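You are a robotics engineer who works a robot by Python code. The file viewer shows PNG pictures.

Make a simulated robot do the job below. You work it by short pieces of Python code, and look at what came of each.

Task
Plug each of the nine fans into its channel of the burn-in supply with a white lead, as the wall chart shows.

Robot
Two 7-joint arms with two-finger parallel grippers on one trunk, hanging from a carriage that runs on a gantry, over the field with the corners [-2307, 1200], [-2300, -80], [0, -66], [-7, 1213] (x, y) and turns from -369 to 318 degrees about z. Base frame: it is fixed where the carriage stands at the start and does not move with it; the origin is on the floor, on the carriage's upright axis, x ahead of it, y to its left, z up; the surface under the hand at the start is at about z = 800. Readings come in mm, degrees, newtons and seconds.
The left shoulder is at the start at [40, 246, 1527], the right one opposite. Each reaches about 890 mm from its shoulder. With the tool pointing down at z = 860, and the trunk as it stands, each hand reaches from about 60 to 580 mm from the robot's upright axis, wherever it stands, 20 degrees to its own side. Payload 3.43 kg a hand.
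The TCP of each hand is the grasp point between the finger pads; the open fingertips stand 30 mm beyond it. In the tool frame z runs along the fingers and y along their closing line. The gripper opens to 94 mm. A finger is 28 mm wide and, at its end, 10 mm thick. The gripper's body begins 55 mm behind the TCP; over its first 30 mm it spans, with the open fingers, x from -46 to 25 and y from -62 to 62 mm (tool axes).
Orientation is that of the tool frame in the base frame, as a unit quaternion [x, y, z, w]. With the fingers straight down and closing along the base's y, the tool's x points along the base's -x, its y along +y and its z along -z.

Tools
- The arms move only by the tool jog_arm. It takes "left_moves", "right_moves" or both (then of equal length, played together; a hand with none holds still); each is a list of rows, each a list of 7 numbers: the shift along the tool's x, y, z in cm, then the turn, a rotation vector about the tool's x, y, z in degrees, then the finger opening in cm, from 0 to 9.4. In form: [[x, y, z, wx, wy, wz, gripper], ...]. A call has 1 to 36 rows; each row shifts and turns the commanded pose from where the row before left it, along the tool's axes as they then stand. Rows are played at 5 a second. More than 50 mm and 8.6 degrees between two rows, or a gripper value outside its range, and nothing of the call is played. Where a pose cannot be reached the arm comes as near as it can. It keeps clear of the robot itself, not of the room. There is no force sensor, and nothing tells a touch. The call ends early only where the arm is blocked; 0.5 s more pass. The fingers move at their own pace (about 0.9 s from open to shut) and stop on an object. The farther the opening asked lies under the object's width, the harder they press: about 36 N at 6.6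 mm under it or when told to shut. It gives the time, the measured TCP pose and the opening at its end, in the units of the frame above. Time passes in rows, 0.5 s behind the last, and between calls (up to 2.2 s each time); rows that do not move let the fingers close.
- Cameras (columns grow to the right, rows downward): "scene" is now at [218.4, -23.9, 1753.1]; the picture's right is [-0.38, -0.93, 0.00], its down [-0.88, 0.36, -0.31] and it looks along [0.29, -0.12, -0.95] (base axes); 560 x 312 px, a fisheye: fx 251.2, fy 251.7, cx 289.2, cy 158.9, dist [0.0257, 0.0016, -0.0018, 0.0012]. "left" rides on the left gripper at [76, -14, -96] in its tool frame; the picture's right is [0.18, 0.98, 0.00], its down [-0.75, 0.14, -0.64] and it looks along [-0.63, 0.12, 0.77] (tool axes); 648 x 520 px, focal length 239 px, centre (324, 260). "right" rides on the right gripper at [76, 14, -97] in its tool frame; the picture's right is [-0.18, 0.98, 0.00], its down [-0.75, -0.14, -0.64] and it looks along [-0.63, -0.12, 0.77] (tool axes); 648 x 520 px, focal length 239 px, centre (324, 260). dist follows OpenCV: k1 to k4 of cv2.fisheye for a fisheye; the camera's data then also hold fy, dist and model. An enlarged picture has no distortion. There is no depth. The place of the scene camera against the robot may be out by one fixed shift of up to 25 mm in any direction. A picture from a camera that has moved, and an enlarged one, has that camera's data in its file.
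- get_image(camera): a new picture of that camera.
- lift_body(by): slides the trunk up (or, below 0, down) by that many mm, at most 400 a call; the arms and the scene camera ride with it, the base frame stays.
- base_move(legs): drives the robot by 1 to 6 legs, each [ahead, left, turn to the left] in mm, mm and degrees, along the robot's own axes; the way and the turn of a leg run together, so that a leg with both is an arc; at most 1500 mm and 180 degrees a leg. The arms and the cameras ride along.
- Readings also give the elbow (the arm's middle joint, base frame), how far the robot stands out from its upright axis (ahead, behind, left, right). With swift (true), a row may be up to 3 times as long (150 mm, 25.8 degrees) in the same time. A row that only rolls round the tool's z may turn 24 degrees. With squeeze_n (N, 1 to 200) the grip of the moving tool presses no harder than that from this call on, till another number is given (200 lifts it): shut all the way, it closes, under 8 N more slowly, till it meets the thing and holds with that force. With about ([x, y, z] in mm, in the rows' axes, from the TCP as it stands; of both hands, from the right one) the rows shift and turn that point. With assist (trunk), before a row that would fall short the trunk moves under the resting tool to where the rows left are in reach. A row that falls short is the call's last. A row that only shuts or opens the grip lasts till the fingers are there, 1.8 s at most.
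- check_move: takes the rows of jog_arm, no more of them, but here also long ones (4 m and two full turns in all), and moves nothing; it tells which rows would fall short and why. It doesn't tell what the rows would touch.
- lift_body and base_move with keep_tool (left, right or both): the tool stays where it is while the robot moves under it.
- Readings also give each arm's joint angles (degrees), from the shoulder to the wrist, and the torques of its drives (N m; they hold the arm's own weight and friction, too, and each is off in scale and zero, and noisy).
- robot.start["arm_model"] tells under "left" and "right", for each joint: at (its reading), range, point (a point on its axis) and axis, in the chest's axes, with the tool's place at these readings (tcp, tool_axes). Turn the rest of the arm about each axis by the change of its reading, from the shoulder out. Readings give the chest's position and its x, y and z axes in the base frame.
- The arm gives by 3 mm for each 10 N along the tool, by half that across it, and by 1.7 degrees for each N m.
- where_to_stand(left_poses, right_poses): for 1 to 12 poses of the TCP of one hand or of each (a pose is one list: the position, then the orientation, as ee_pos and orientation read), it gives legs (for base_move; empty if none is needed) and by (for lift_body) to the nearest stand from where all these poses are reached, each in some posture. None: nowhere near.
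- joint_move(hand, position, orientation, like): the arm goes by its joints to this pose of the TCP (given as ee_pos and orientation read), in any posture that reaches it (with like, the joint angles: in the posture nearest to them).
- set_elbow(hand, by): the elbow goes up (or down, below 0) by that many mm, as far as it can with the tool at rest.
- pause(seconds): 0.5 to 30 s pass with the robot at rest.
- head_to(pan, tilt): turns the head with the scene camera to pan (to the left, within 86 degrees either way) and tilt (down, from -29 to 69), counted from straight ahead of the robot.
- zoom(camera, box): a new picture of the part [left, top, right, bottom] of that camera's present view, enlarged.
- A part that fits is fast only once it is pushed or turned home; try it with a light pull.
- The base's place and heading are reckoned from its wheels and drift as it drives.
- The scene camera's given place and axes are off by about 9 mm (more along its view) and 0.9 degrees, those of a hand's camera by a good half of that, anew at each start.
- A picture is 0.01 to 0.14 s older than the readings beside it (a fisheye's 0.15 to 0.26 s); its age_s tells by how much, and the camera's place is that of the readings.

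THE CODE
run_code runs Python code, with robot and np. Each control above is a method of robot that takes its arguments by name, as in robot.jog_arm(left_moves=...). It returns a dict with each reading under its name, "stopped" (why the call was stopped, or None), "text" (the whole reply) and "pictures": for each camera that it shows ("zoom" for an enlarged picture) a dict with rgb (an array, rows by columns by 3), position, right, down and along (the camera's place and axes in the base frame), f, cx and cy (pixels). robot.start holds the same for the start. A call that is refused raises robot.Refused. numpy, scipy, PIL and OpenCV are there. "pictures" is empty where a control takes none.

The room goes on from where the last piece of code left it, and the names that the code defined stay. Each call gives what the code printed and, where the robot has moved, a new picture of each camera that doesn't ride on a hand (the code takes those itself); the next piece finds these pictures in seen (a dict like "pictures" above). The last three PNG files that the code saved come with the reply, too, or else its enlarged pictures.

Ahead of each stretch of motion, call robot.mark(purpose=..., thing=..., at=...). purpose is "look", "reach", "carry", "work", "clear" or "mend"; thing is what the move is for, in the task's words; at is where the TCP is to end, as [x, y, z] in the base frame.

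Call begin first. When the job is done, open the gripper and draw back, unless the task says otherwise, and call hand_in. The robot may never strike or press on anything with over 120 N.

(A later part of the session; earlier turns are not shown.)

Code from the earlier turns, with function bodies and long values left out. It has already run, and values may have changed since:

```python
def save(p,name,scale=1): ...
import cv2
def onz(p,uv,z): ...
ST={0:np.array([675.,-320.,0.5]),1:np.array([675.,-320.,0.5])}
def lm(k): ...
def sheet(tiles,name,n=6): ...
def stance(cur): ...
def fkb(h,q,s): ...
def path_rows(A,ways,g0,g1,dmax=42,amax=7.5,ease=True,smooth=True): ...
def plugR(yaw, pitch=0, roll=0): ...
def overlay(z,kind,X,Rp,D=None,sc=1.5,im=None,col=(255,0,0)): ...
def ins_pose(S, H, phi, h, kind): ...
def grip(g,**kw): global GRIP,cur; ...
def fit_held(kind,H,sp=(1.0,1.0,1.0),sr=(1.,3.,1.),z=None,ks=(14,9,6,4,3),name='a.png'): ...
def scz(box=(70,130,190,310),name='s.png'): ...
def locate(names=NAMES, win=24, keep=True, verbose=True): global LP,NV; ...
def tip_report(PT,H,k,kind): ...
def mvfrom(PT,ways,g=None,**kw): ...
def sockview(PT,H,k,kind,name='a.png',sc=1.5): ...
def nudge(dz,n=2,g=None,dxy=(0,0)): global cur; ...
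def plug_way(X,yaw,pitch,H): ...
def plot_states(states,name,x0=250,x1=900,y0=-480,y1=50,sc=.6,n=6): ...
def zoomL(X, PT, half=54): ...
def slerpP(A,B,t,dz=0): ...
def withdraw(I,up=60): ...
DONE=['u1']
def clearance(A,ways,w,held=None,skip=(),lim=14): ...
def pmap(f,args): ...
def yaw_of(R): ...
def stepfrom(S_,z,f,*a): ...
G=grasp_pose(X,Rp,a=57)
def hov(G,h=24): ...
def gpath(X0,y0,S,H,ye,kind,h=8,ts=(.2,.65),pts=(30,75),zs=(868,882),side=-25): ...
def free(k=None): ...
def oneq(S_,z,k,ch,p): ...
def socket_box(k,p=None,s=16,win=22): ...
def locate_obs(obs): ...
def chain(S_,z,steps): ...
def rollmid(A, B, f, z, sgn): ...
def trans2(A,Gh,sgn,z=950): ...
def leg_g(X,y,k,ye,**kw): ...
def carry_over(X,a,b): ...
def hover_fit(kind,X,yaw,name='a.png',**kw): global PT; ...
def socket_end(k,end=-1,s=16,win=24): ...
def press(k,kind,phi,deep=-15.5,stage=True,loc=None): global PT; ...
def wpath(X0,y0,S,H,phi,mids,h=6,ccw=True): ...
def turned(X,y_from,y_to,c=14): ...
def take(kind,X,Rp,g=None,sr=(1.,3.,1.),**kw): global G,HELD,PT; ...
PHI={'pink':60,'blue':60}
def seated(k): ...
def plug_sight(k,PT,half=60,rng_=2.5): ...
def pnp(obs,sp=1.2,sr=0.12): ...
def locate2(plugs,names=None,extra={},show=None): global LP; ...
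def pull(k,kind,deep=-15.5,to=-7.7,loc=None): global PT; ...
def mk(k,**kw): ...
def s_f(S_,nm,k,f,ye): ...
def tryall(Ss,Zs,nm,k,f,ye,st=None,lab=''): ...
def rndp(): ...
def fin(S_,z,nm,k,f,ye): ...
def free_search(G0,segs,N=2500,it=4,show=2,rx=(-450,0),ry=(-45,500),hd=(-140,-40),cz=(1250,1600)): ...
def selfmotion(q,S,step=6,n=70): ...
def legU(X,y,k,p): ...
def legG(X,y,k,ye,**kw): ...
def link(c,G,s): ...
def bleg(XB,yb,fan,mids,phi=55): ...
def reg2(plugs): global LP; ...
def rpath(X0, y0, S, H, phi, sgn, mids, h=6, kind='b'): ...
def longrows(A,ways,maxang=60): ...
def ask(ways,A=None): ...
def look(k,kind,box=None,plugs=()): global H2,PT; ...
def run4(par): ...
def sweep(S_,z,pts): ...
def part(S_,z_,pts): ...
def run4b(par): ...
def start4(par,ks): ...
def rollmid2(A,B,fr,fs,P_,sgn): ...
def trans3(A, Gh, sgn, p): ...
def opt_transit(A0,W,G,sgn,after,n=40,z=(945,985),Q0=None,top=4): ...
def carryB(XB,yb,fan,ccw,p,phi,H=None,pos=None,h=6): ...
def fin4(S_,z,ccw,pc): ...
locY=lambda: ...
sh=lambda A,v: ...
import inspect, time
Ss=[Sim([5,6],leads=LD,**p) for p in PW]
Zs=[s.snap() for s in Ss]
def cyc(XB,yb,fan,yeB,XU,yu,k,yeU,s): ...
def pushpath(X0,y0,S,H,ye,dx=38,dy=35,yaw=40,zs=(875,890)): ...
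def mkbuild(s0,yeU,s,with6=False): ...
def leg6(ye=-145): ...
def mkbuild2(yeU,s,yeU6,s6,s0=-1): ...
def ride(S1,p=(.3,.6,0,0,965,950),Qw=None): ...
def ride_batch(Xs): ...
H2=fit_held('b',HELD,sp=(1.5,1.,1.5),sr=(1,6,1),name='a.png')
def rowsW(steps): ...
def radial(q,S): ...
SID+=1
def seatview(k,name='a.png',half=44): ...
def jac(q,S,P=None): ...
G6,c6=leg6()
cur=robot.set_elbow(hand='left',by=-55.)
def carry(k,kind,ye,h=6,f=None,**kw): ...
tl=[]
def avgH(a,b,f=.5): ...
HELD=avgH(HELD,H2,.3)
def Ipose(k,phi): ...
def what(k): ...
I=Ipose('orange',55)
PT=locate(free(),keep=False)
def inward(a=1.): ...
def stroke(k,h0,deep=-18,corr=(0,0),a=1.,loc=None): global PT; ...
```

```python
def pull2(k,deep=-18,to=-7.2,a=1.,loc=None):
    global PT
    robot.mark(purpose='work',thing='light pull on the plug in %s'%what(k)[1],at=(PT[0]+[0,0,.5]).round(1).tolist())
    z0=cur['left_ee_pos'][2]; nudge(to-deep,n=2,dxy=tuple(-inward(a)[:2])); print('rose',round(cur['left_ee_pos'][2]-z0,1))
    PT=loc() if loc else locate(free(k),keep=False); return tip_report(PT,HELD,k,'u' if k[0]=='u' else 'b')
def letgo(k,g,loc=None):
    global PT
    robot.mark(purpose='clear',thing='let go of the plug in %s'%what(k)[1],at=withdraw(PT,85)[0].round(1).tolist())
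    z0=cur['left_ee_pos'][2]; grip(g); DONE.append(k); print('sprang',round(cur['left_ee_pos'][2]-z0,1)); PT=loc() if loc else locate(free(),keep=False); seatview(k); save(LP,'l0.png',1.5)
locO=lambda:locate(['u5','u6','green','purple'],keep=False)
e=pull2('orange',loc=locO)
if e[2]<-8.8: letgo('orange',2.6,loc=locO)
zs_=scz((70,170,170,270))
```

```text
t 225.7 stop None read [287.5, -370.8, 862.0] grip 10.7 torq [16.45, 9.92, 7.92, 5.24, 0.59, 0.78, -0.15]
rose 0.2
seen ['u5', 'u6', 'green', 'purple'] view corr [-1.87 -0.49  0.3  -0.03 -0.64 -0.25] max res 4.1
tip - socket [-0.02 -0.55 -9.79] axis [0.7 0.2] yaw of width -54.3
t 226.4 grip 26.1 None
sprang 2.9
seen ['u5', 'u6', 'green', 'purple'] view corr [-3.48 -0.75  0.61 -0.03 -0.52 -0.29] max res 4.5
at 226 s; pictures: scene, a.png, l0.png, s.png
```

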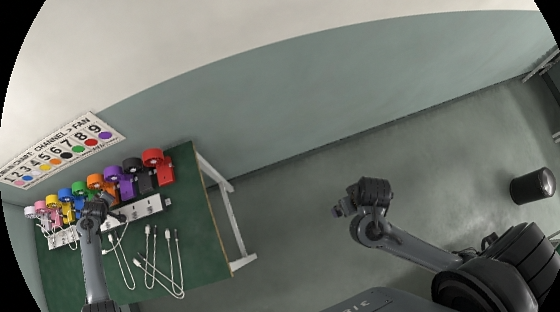

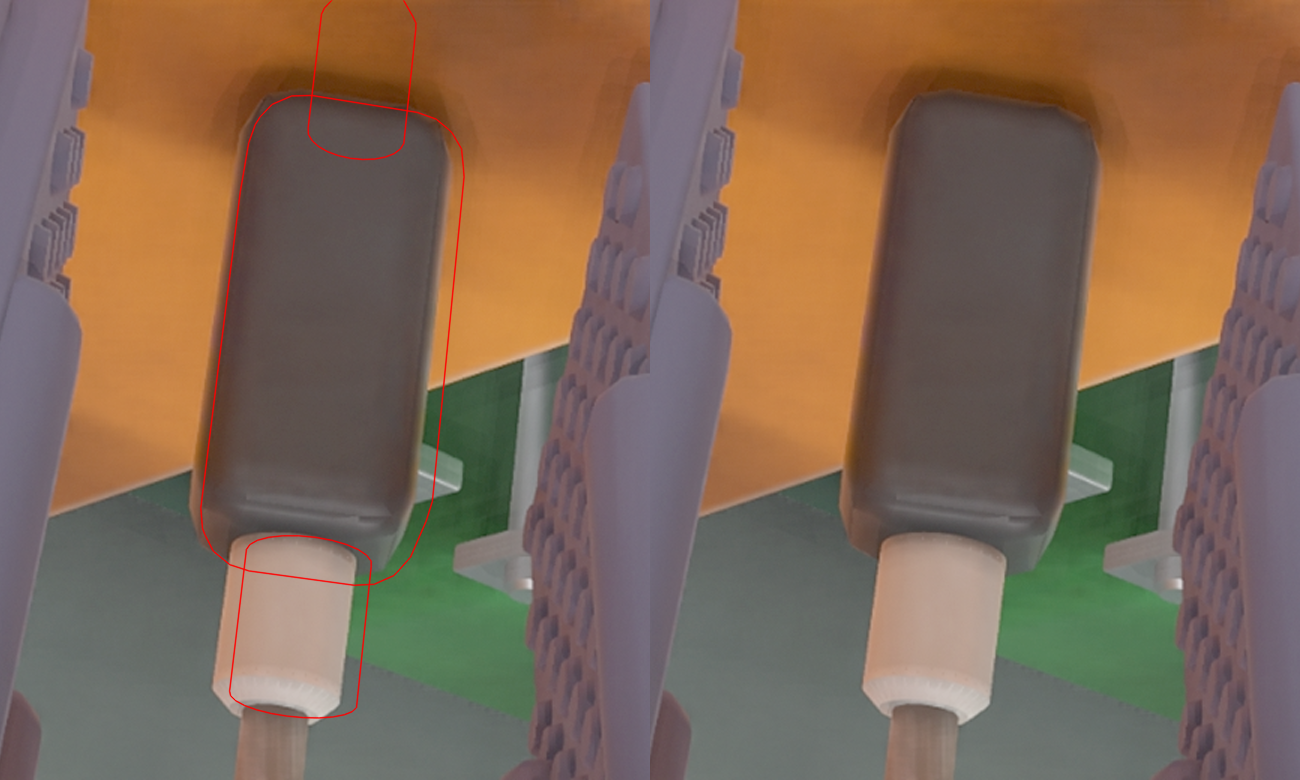

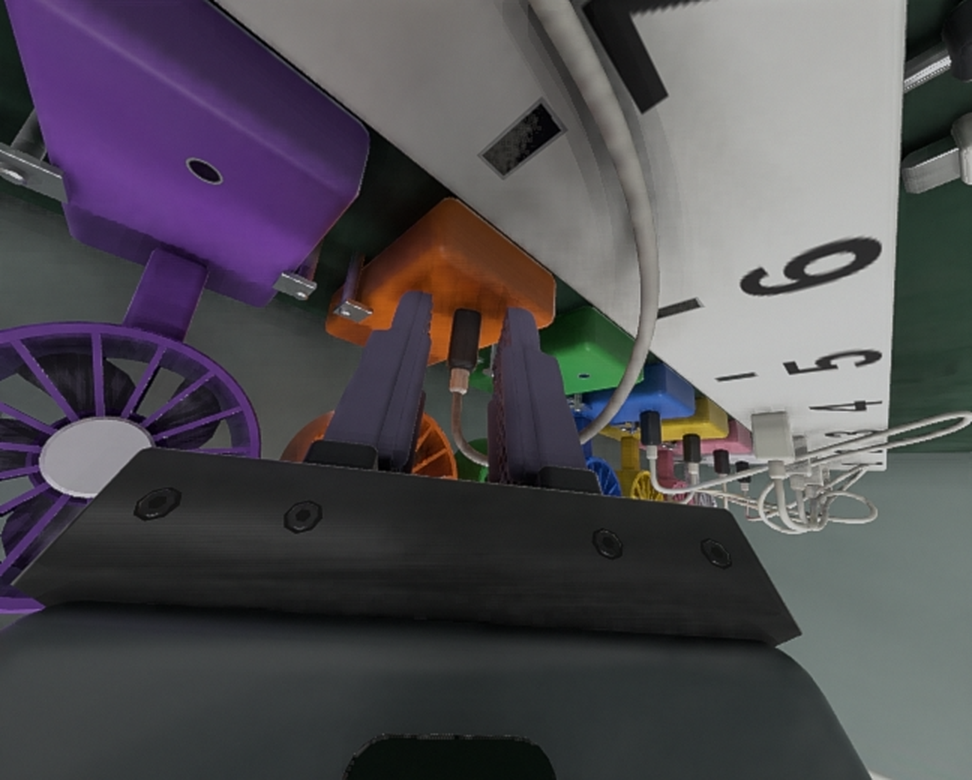

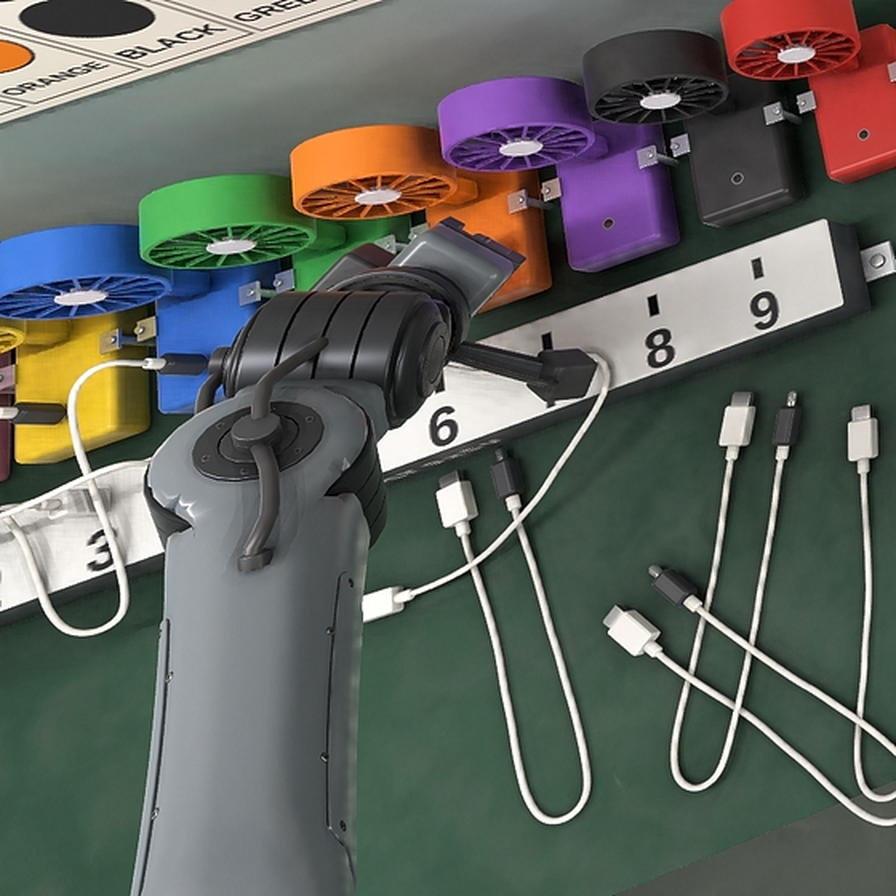

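```python
PT=locate(['u5','u7','green','purple'],keep=False)
def sc_pts(z,uvs,ref=None,h=808,s=1.6):
    P=np.array([onz(z,np.array(u)/s,h) for u in uvs])
    if ref is not None: P+=np.r_[ref[1],h]-onz(z,np.array(ref[0])/s,h)
    return P
print(zs_['rgb'].shape)
P=sc_pts(zs_,[(452,481),(460,522),(400,598),(366,607),(430,589)]); print(P.round(1))
d=P[3]-P[2]; print('yaw',np.degrees(np.arctan2(d[0],-d[1]))); d6=P[0]-P[1]; print('U6 yaw',np.degrees(np.arctan2(d6[0],-d6[1])))
```

```text
seen ['u5', 'u7', 'green', 'purple'] view corr [-1.65 -0.43  0.16 -0.04 -0.05 -0.05] max res 0.9
(560, 560, 3)
[[ 356.8 -273.2  808. ]
 [ 354.1 -244.8  808. ]
 [ 395.2 -210.6  808. ]
 [ 416.5 -212.8  808. ]
 [ 376.3 -209.4  808. ]]
yaw 84.29276967533112
U6 yaw 5.4458726628486165
at 226 s; pictures: 1303_zoom.png, 1304_zoom.png, 1305_zoom.png
```

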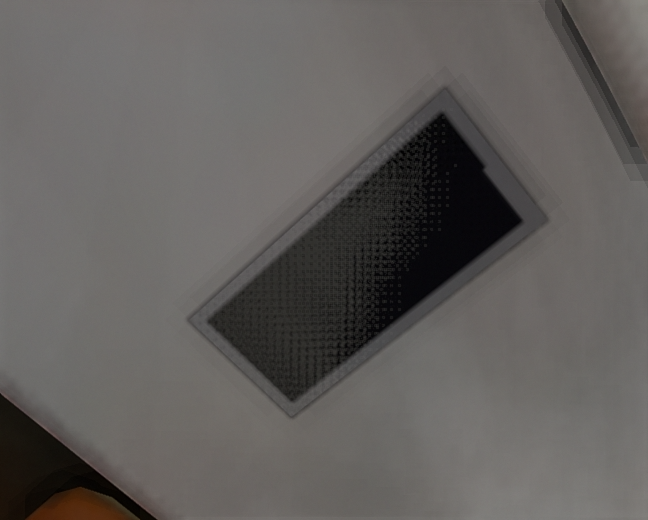

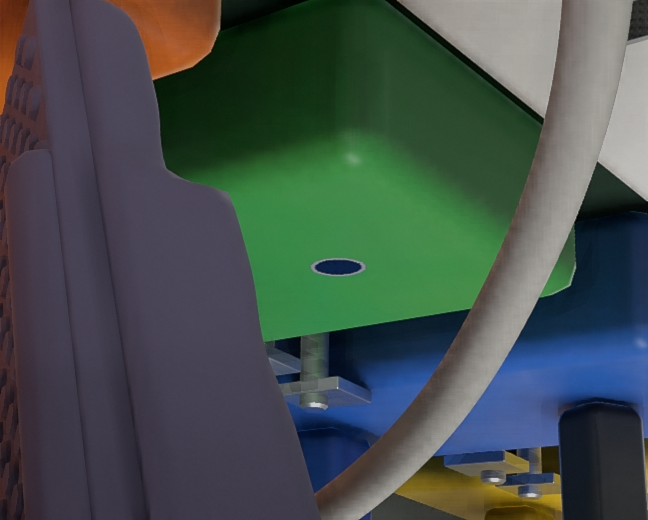

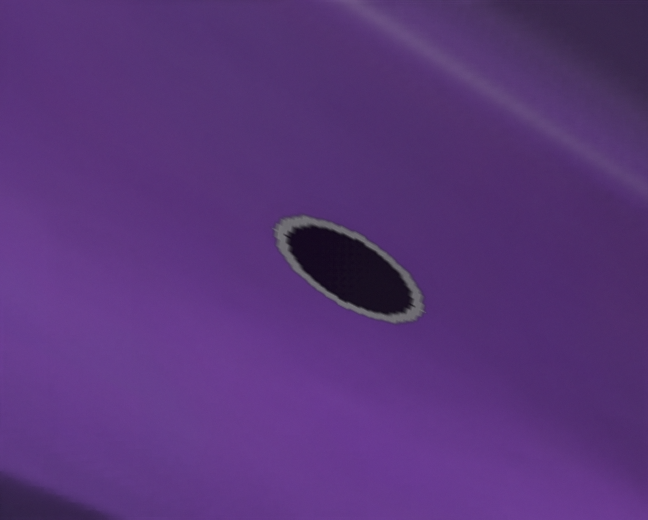

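```python
GU,cU=legG((410,-199.5),86,'u5',270+ST[SID][2]); W=withdraw(PT,85)
l56=link(cU,G6,-1)
p=opt_transit(PT,W,GU,1,[cU,l56,c6],n=25)
w=[W]+trans3(W,hov(GU),1,p); print(clearance(PT,w,26)); print(ask(w+[GU]+cU)[:300]); print(len(path_rows(PT,w,0,0)[0]))
def s_tr(S_,A,w): S_.sethand(*A); S_.gap=26; S_.wait(.3); S_.move(w,settle=.3); return 0
Ss5=Ss
st={}
def s_full(S_,w):
    G=S_.take('b5'); X0,R0=S_.plug('b5'); S_.move(gpath(X0,yaw_of(R0),lm('orange'),S_.H,-145,'b',zs=(875,890)),settle=.2); S_.move([plug_way(lm('orange')+[0,0,.5],-145,90,S_.H)],dmax=8,settle=.1); S_.let(fix=True); S_.move(w,settle=.4); return 0
rs=pmap(stepfrom,[(Ss[j],Zs[j],s_full,w) for j in range(4)]); print([r[3][0] for r in rs])
plot_states({j:r[1] for j,r in enumerate(rs)},'p.png',x0=100,x1=600,y1=-50,n=4,sc=.7)
```

```text
[  0.3   0.6   0.    0.  960.  950. ] [48, 16, 19, 14] [[27, 50, -75, 51, -15, -61, -28], [28, 32, -11, 35, 0, -58, 84], [21, 8, 100, 46, -51, -43, 124], [21, 39, -45, 71, -15, -50, 90]]
[  0.11   1.03   9.71  40.91 966.14 931.49] [38, 15, 23, 16] [[30, 50, -79, 50, -19, -60, -22], [29, 33, -15, 35, -6, -58, 92], [14, 10, 87, 46, -53, -32, 137], [25, 41, -52, 71, -18, -49, 98]]
[ -0.05   1.07  48.56   1.35 981.04 938.42] [41, 15, 23, 16] [[30, 50, -79, 50, -19, -60, -22], [29, 33, -15, 35, -6, -58, 92], [14, 10, 87, 46, -53, -32, 137], [25, 41, -52, 71, -18, -49, 98]]
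[  0.78   0.85  30.56  27.96 964.19 957.73] [43, 14, 24, 16] [[30, 49, -80, 50, -20, -60, -21], [29, 34, -16, 35, -7, -58, 93], [13, 10, 84, 46, -53, -30, 139], [26, 41, -53, 71, -18, -48, 99]]
{('finger', 'orange'): (4.4, 0.0)}
every row is in reach
23
['u5 [426, -198, 805] y79 p0 r0', 'u5 [422, -197, 805] y85 p0 r0', 'u5 [420, -197, 805] y83 p0 r0', 'u5 [431, -200, 805] y85 p0 r0']
at 226 s; pictures: scene, p.png
```

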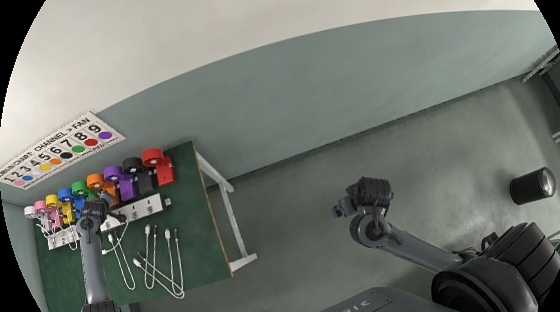

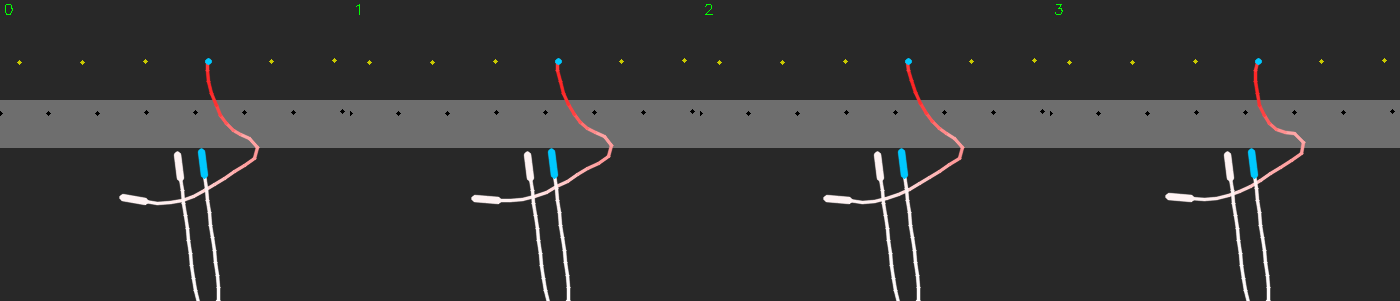

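```python
robot.mark(purpose='reach',thing="the flat plug of the orange fan's lead",at=GU[0].round(1).tolist())
mvfrom(PT,w,g=3.0)
XU,RU,xu=hover_fit('u',np.array([412,-199.5,805.5]),86); print(PT[0],hov(GU)[0])
```

```text
t 231.5 stop None read [375.9, -195.0, 854.7] grip 30.0 q [26, 54, -71, 59, -18, -64, -28] chest 1440.1
seen ['u5', 'u6', 'green'] view corr [ 1.51  2.32  0.17  0.01 -0.01  0.  ] max res 0.4
u plug [ 412.23 -200.75  804.99   87.66    0.73   -0.27] table 799.47 med 0.03 n 169
[ 374.91 -197.01  854.5 ] [ 374.34 -196.96  853.79]
at 231 s; pictures: scene, a.png, l0.png
```

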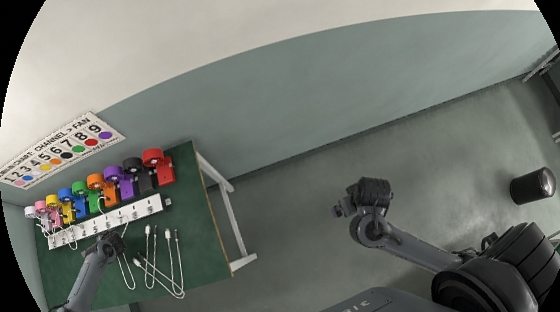

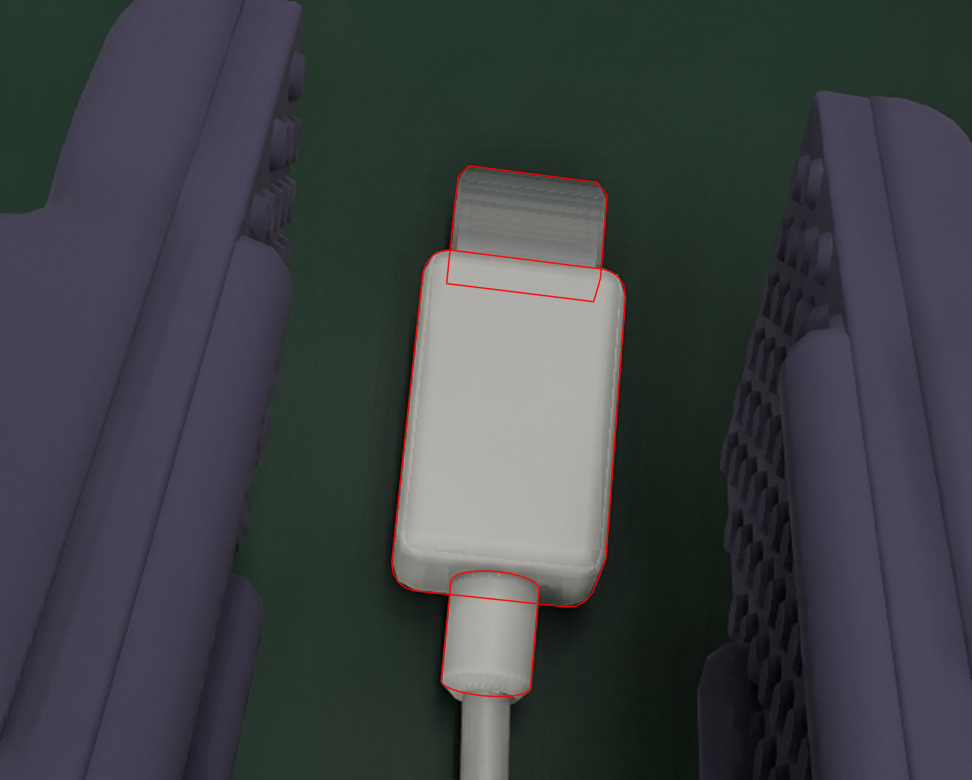

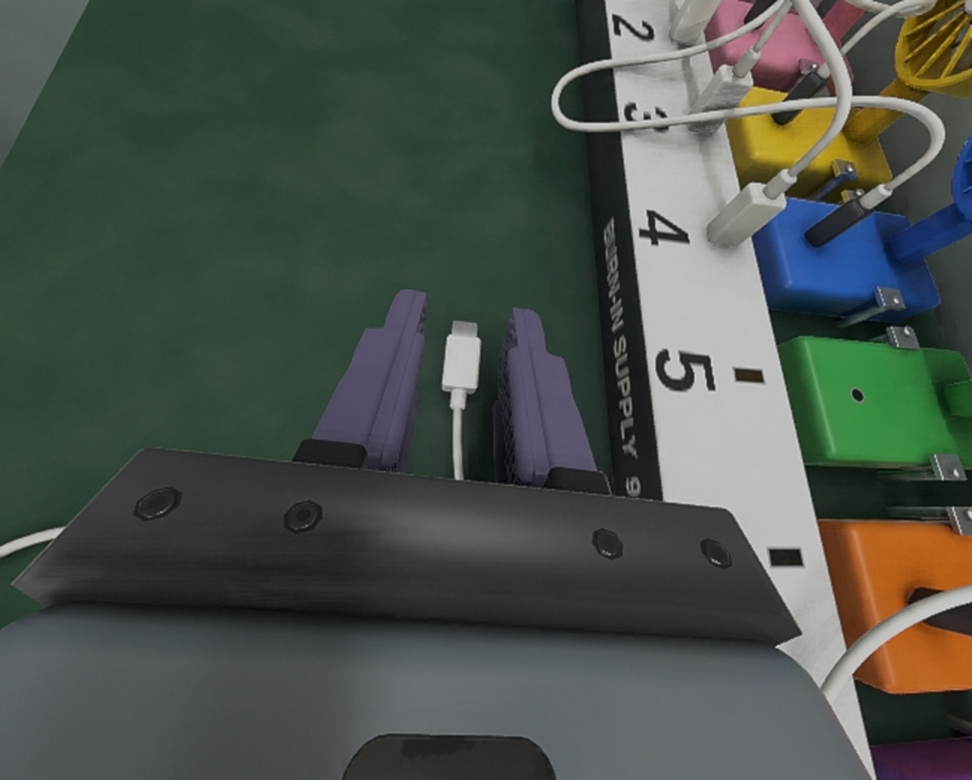

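```python
take('u',XU,plugR(xu[3]),g=2.6); PT=locate(free(),keep=False); print(PT[0],G[0])
c=carry('u5','u',270)
```

```text
t 232.7 stop None read [376.2, -198.2, 828.5] grip 25.6 q [27, 48, -73, 49, -15, -61, -29] chest 1440.1
t 233.8 grip 14.8 None
held shift(d,w,u) [0.53 0.27 0.59] turn [-0.33  1.64  0.4 ] sd [0.11 0.03 0.19 0.57 0.26 0.27] med 0.03 n 88 X [-0.55 -0.23 43.62] tilt 58.6
seen ['u5', 'u6', 'green'] view corr [ 1.46  2.23  0.17  0.03 -0.02 -0.02] max res 0.2
[ 375.81 -199.24  829.38] [ 376.51 -199.24  829.79]
y0 87.7 {('finger', 'bench'): (11.9, 0.0), ('plug', 'bench'): (10.1, 0.0), ('plug', 'strip'): (5.9, 0.99)}
margin 23 step 6 end [25, 32, -5, 42, -1, -63, 81]
every row is in reach
at 234 s; pictures: scene, a.png
```

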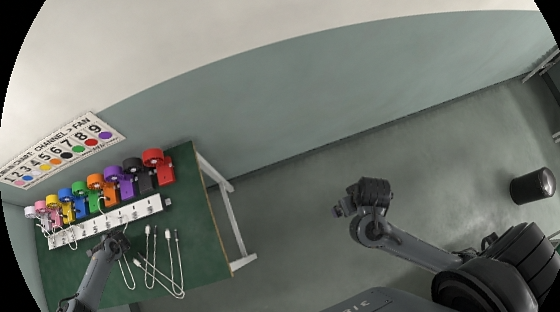

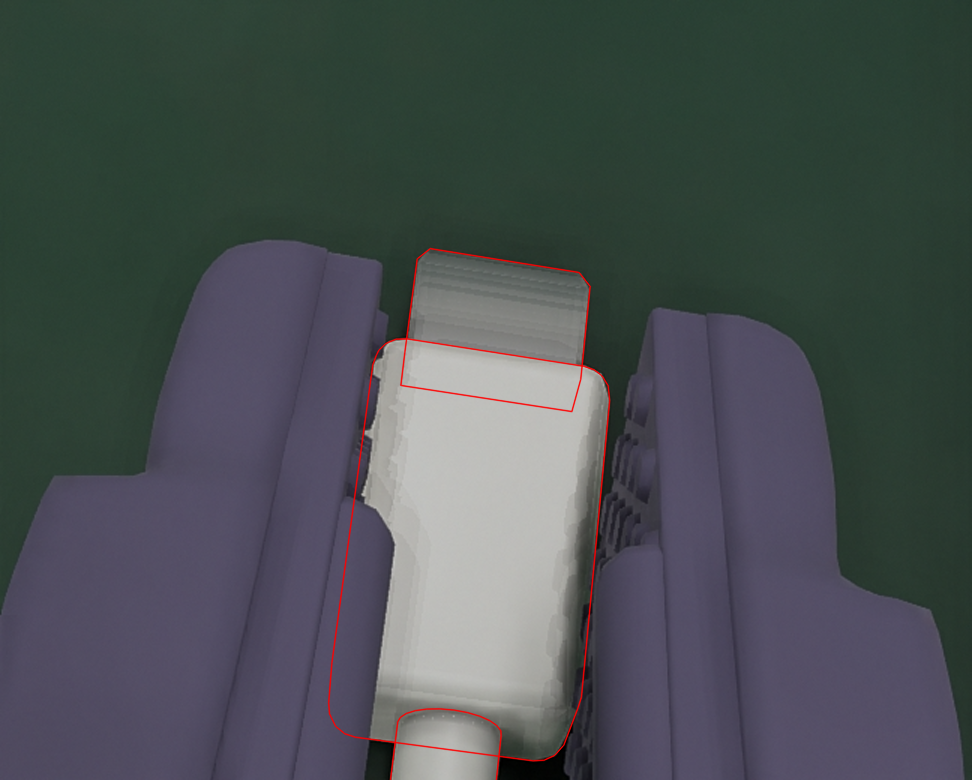

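```python
robot.mark(purpose='carry',thing="the lead's flat plug to channel 5",at=c[-1][0].round(1).tolist())
mvfrom(PT,c); look('u5','u',box=(60,170,160,270),plugs=['blue','orange']); print(PT[0],c[-1][0])
```

```text
t 240.1 stop None read [369.0, -318.0, 891.0] grip 14.8 q [26, 32, -6, 41, -1, -62, 81] chest 1440.2
blue score 4.0; used ['u6', 'green', 'blue'] view corr [-1.13 -1.17 -0.79  0.1  -0.02  0.17] max res 2.2
held shift(d,w,u) [ 0.45 -0.15 -0.48] turn [ 0.15 -0.43 -0.87] sd [0.23 0.04 0.36 0.76 0.31 0.39] med 0.06 n 87 X [-0.73 -0.08 44.26] tilt 58.2
tip - socket [ 1.44 -0.59  4.11] axis [-0.2 -0.4] yaw of width 0.3
tip - socket [ 1.85 -0.3   3.66] axis [-0.6  0.5] yaw of width 0.2
[ 369.53 -319.14  890.06] [ 367.96 -318.74  891.88]
at 240 s; pictures: scene, a.png, l0.png, s.png
```

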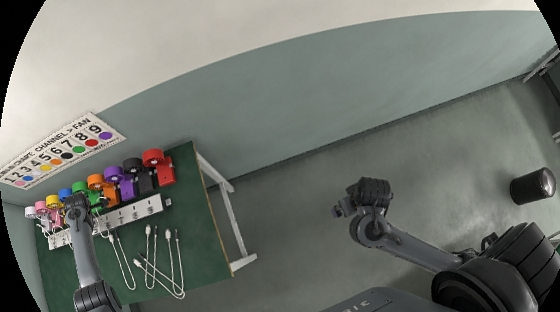

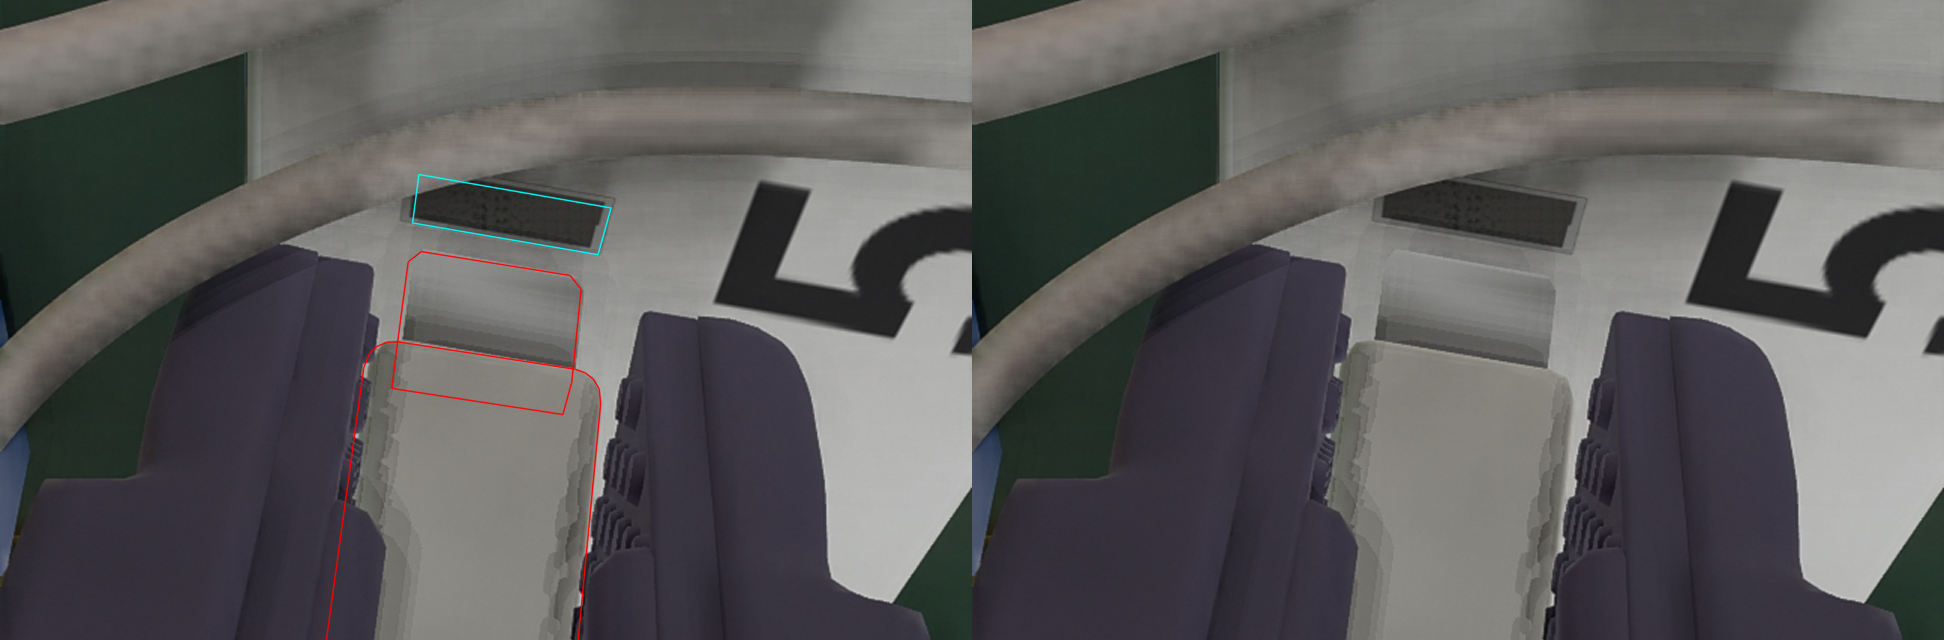

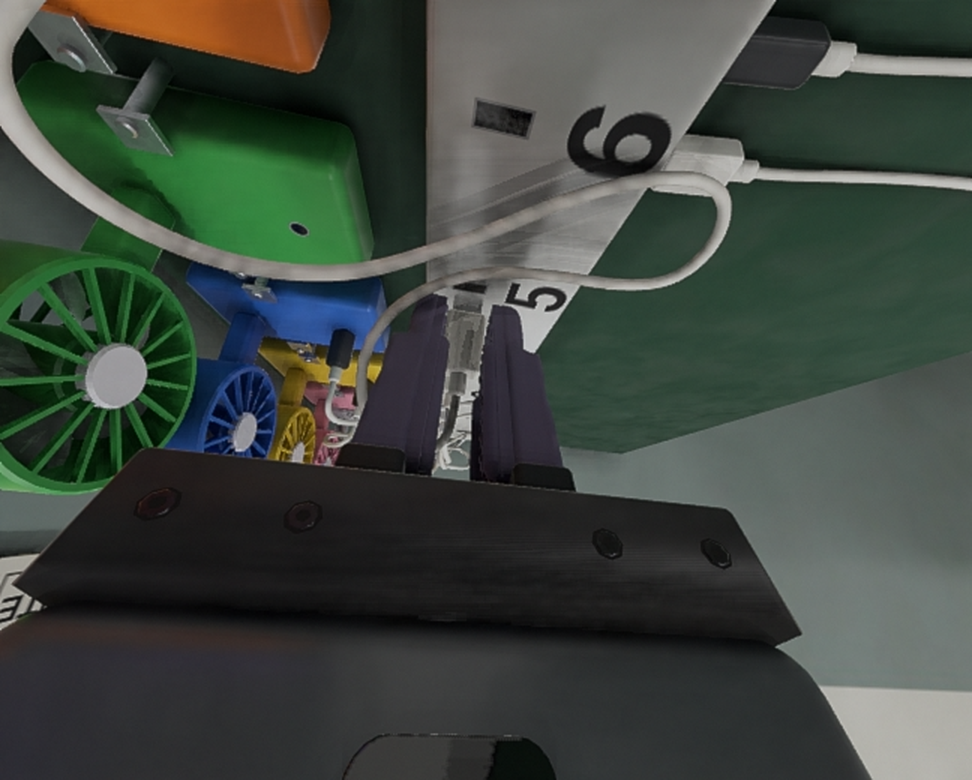

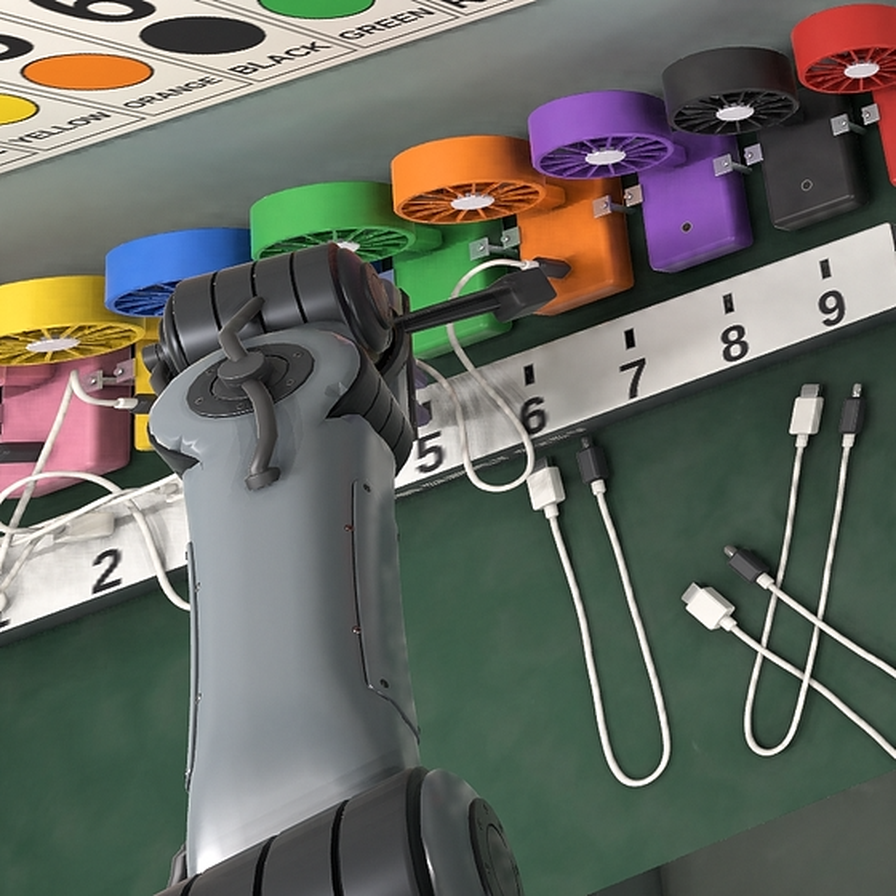

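```python
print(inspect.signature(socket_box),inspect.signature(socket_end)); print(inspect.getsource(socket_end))
HELD=avgH(HELD,H2,.5); PT=(PT[0]+[.3,.35,.2],PT[1]); I=Ipose('u5',0)
robot.mark(purpose='work',thing='press the %s home in %s'%what('u5'),at=I(-9.)[0].round(1).tolist())
mvfrom(PT,[I(1.5)],dmax=4,ease=False)
loc5=lambda:locate2(['blue'],names=['u6','green'])
PT=loc5(); e=tip_report(PT,HELD,'u5','u'); z=sockview(PT,HELD,'u5','u')
```

```text
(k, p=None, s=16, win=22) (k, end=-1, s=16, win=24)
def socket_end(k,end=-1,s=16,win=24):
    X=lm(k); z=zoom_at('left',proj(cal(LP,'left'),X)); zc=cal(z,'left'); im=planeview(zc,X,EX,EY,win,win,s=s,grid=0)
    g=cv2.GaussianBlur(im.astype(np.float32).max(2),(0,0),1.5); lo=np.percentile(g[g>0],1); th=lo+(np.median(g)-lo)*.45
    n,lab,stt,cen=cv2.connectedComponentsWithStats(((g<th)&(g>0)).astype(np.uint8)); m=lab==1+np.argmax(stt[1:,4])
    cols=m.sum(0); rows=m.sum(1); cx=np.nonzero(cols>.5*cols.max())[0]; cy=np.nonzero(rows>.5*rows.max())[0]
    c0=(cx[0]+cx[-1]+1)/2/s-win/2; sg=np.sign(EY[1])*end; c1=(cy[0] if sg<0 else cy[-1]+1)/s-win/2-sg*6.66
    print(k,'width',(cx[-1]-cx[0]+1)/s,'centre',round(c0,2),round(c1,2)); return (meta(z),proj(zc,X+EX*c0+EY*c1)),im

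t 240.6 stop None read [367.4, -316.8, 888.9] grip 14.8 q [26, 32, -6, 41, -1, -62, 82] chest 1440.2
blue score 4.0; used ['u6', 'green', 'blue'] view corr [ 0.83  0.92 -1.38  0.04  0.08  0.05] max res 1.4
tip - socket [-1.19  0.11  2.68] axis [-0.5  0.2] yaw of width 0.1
at 241 s; pictures: scene, a.png
```

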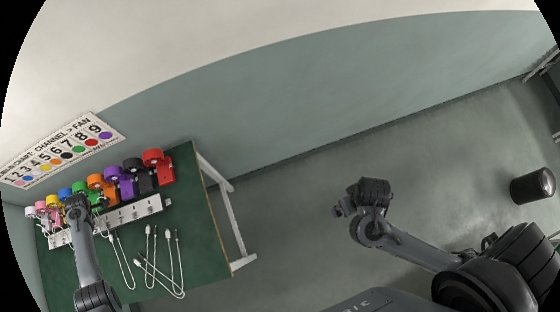

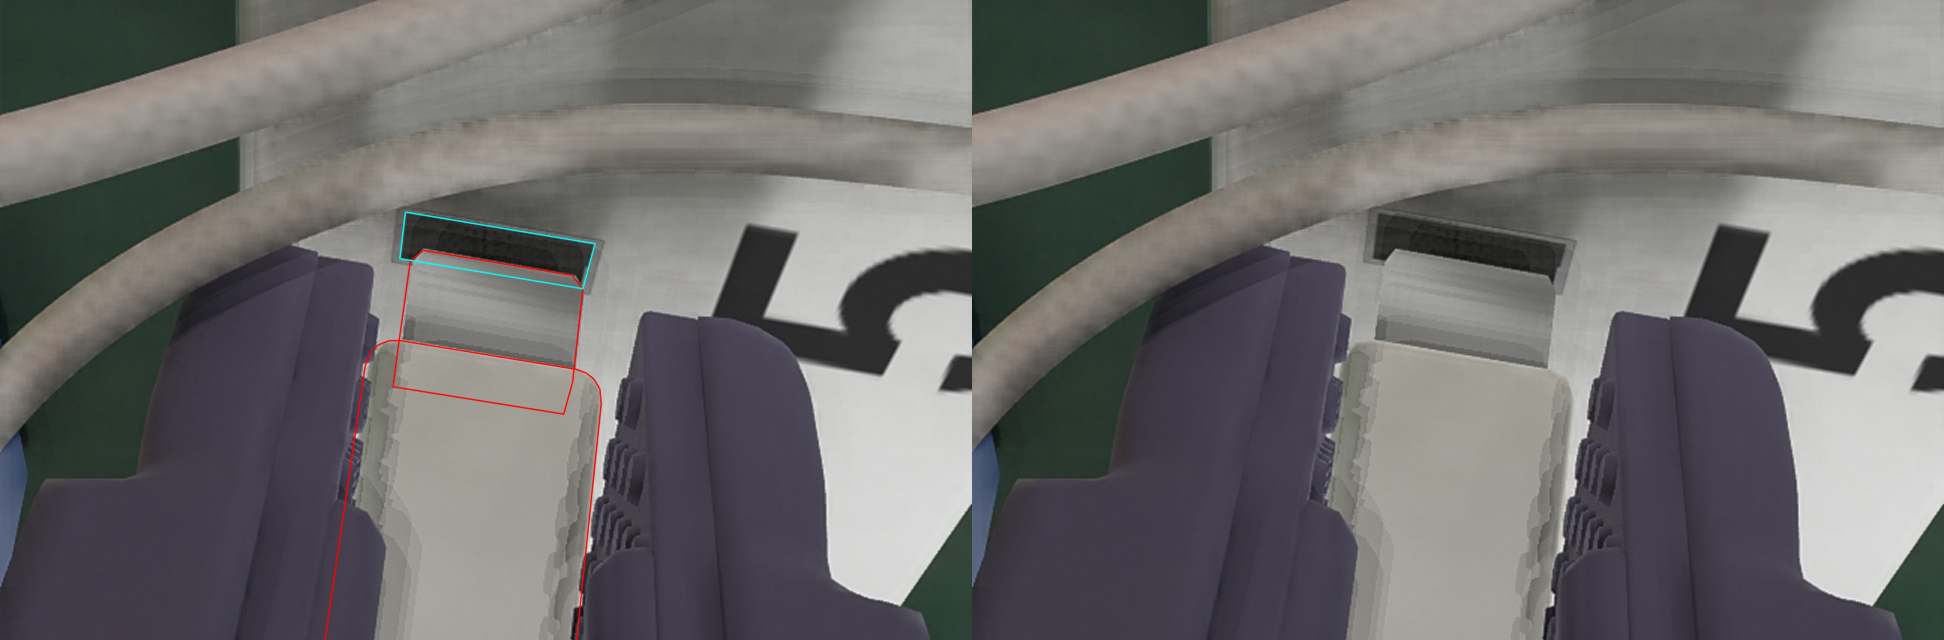

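```python
A=I(1.5); mvfrom(A,[(I(-1)[0]+[.9,-.1,0],A[1]),(I(-8)[0]+[.9,-.1,0],A[1]),(I(-18)[0]+[.9,-.1,0]+inward(1.5),A[1])],dmax=4.5,ease=False,smooth=False)
print(cur['left_joint torques']); PT=loc5(); e=tip_report(PT,HELD,'u5','u'); seatview('u5')
```

```text
t 241.9 stop None read [368.2, -316.7, 875.7] grip 14.8 q [28, 31, -8, 36, 1, -59, 81] chest 1440.5
[11.93, 5.16, 3.08, 2.46, -0.63, 1.39, -0.1]
blue score 4.0; used ['u6', 'green', 'blue'] view corr [-0.77  0.41 -0.66 -0.08  0.14  0.02] max res 2.6
tip - socket [ 0.67 -0.33 -9.55] axis [0.4 0.3] yaw of width 0.1
at 242 s; pictures: scene, a.png
```

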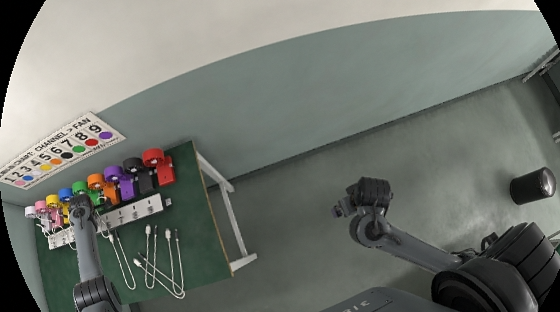

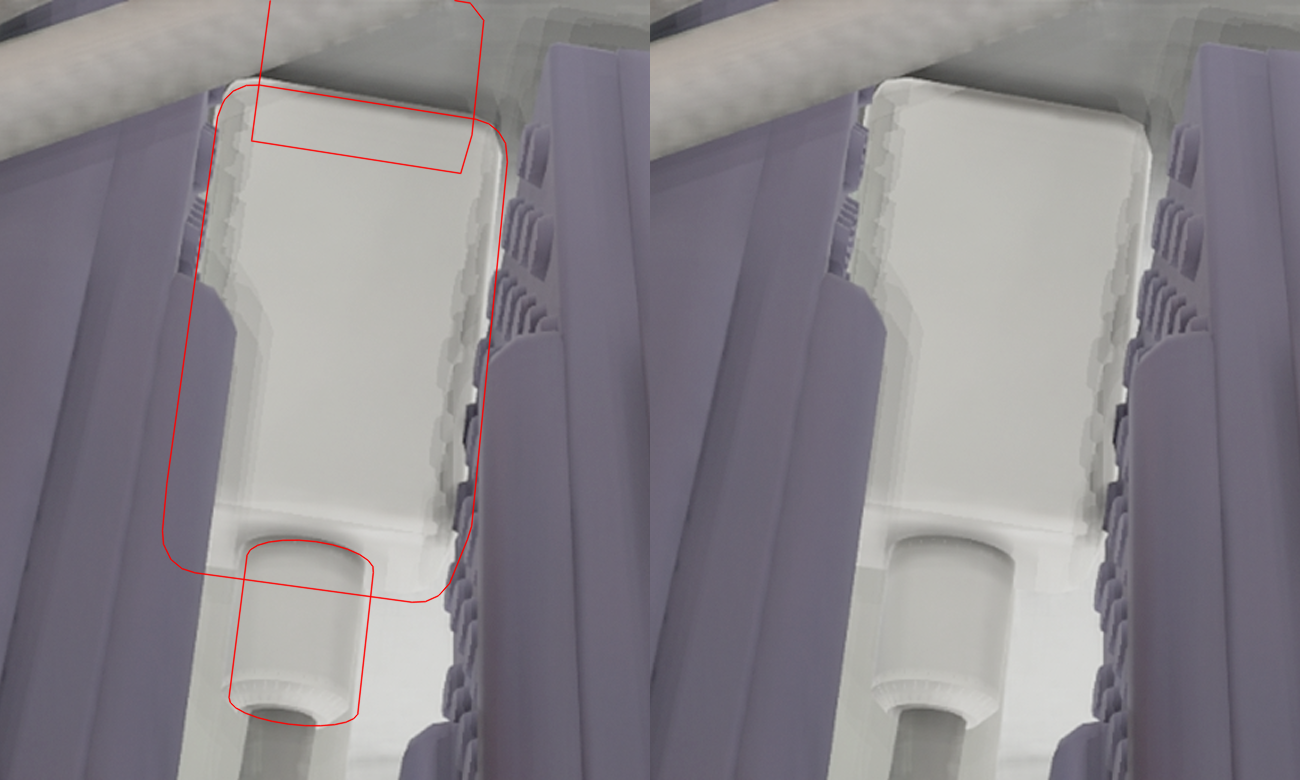

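```python
e=pull2('u5',a=1.5,to=-7.4,loc=loc5)
if e[2]<-8.6: letgo('u5',2.5,loc=loc5)
zs_=scz((70,170,170,270))
```

```text
t 242.6 stop None read [369.4, -316.6, 877.3] grip 14.8 torq [19.78, 12.59, 5.64, 5.17, 1.19, -0.49, -0.15]
rose 1.6
blue score 4.0; used ['u6', 'green', 'blue'] view corr [ 0.28  0.14 -1.44  0.01  0.05  0.11] max res 2.2
tip - socket [ 0.59  0.03 -8.54] axis [-0.3  0.1] yaw of width -0.6
at 243 s; pictures: scene, s.png
```

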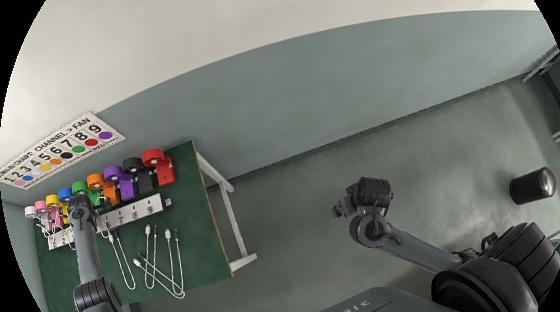

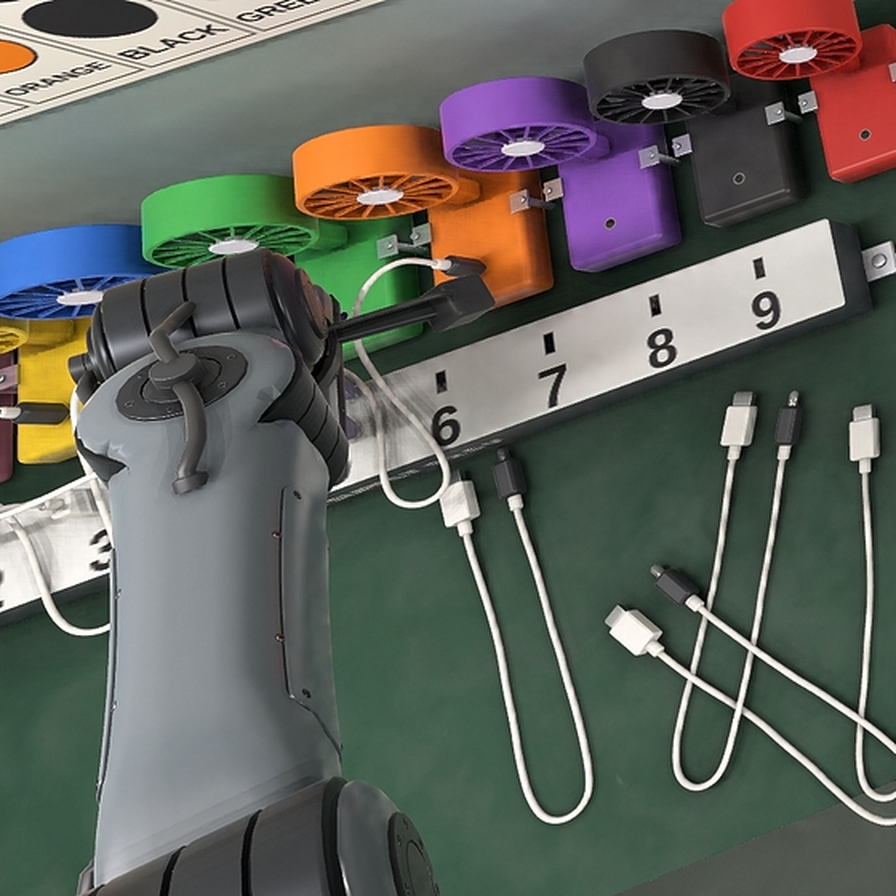

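```python
PT=loc5(); tip_report(PT,HELD,'u5','u'); seatview('u5'); H3=fit_held('u',HELD,sp=(.5,.5,.5),sr=(1,1.5,1),ks=(6,4,3),name=None)
```

```text
blue score 4.0; used ['u6', 'green', 'blue'] view corr [ 0.28  0.14 -1.44  0.01  0.05  0.11] max res 2.2
tip - socket [ 0.59  0.02 -8.55] axis [-0.3  0.1] yaw of width -0.5
held shift(d,w,u) [-0.06  0.   -0.02] turn [ 0.41  1.3  -0.04] sd [0.24 0.07 0.36 1.01 0.88 0.59] med 0.08 n 85 X [-0.69 -0.16 43.9 ] tilt 59.7
at 243 s; pictures: a.png
```

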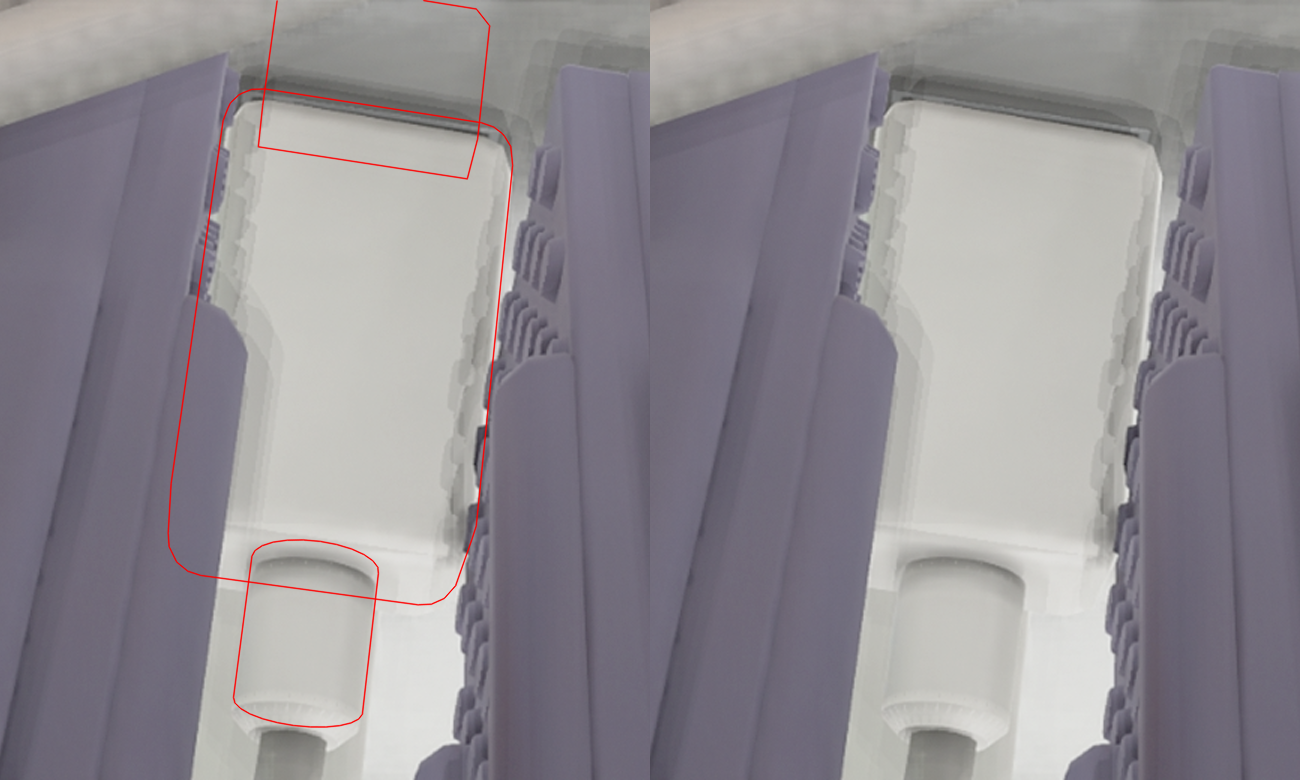

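```python
robot.mark(purpose='work',thing='press the flat plug home again in channel 5',at=(PT[0]-[0,0,1]).round(1).tolist())
nudge(-13.,n=3,dxy=tuple(inward(2.2)[:2]+[-.4,0])); PT=loc5(); tip_report(PT,HELD,'u5','u'); seatview('u5','b.png')
e=pull2('u5',deep=-20.4,a=1.8,to=-9.0,loc=loc5); seatview('u5')
```

```text
t 243.5 stop None read [368.8, -317.8, 876.7] grip 14.8 torq [9.55, 4.86, 3.18, 1.6, -0.94, 1.62, -0.18]
blue score 4.0; used ['u6', 'green', 'blue'] view corr [-0.56  0.56 -0.77 -0.01  0.11  0.07] max res 2.6
tip - socket [ 0.8  -0.23 -9.62] axis [0.5 0.3] yaw of width 0.1
t 244.2 stop None read [369.2, -317.3, 877.2] grip 14.8 torq [18.16, 11.52, 5.2, 5.3, 0.75, -0.44, -0.19]
rose 0.5
blue score 4.0; used ['u6', 'green', 'blue'] view corr [-0.46 -0.41 -1.4  -0.03  0.14  0.06] max res 2.9
tip - socket [ 0.63 -0.19 -9.38] axis [-0.1  0.1] yaw of width -0.5
at 244 s; pictures: scene, b.png, a.png
```

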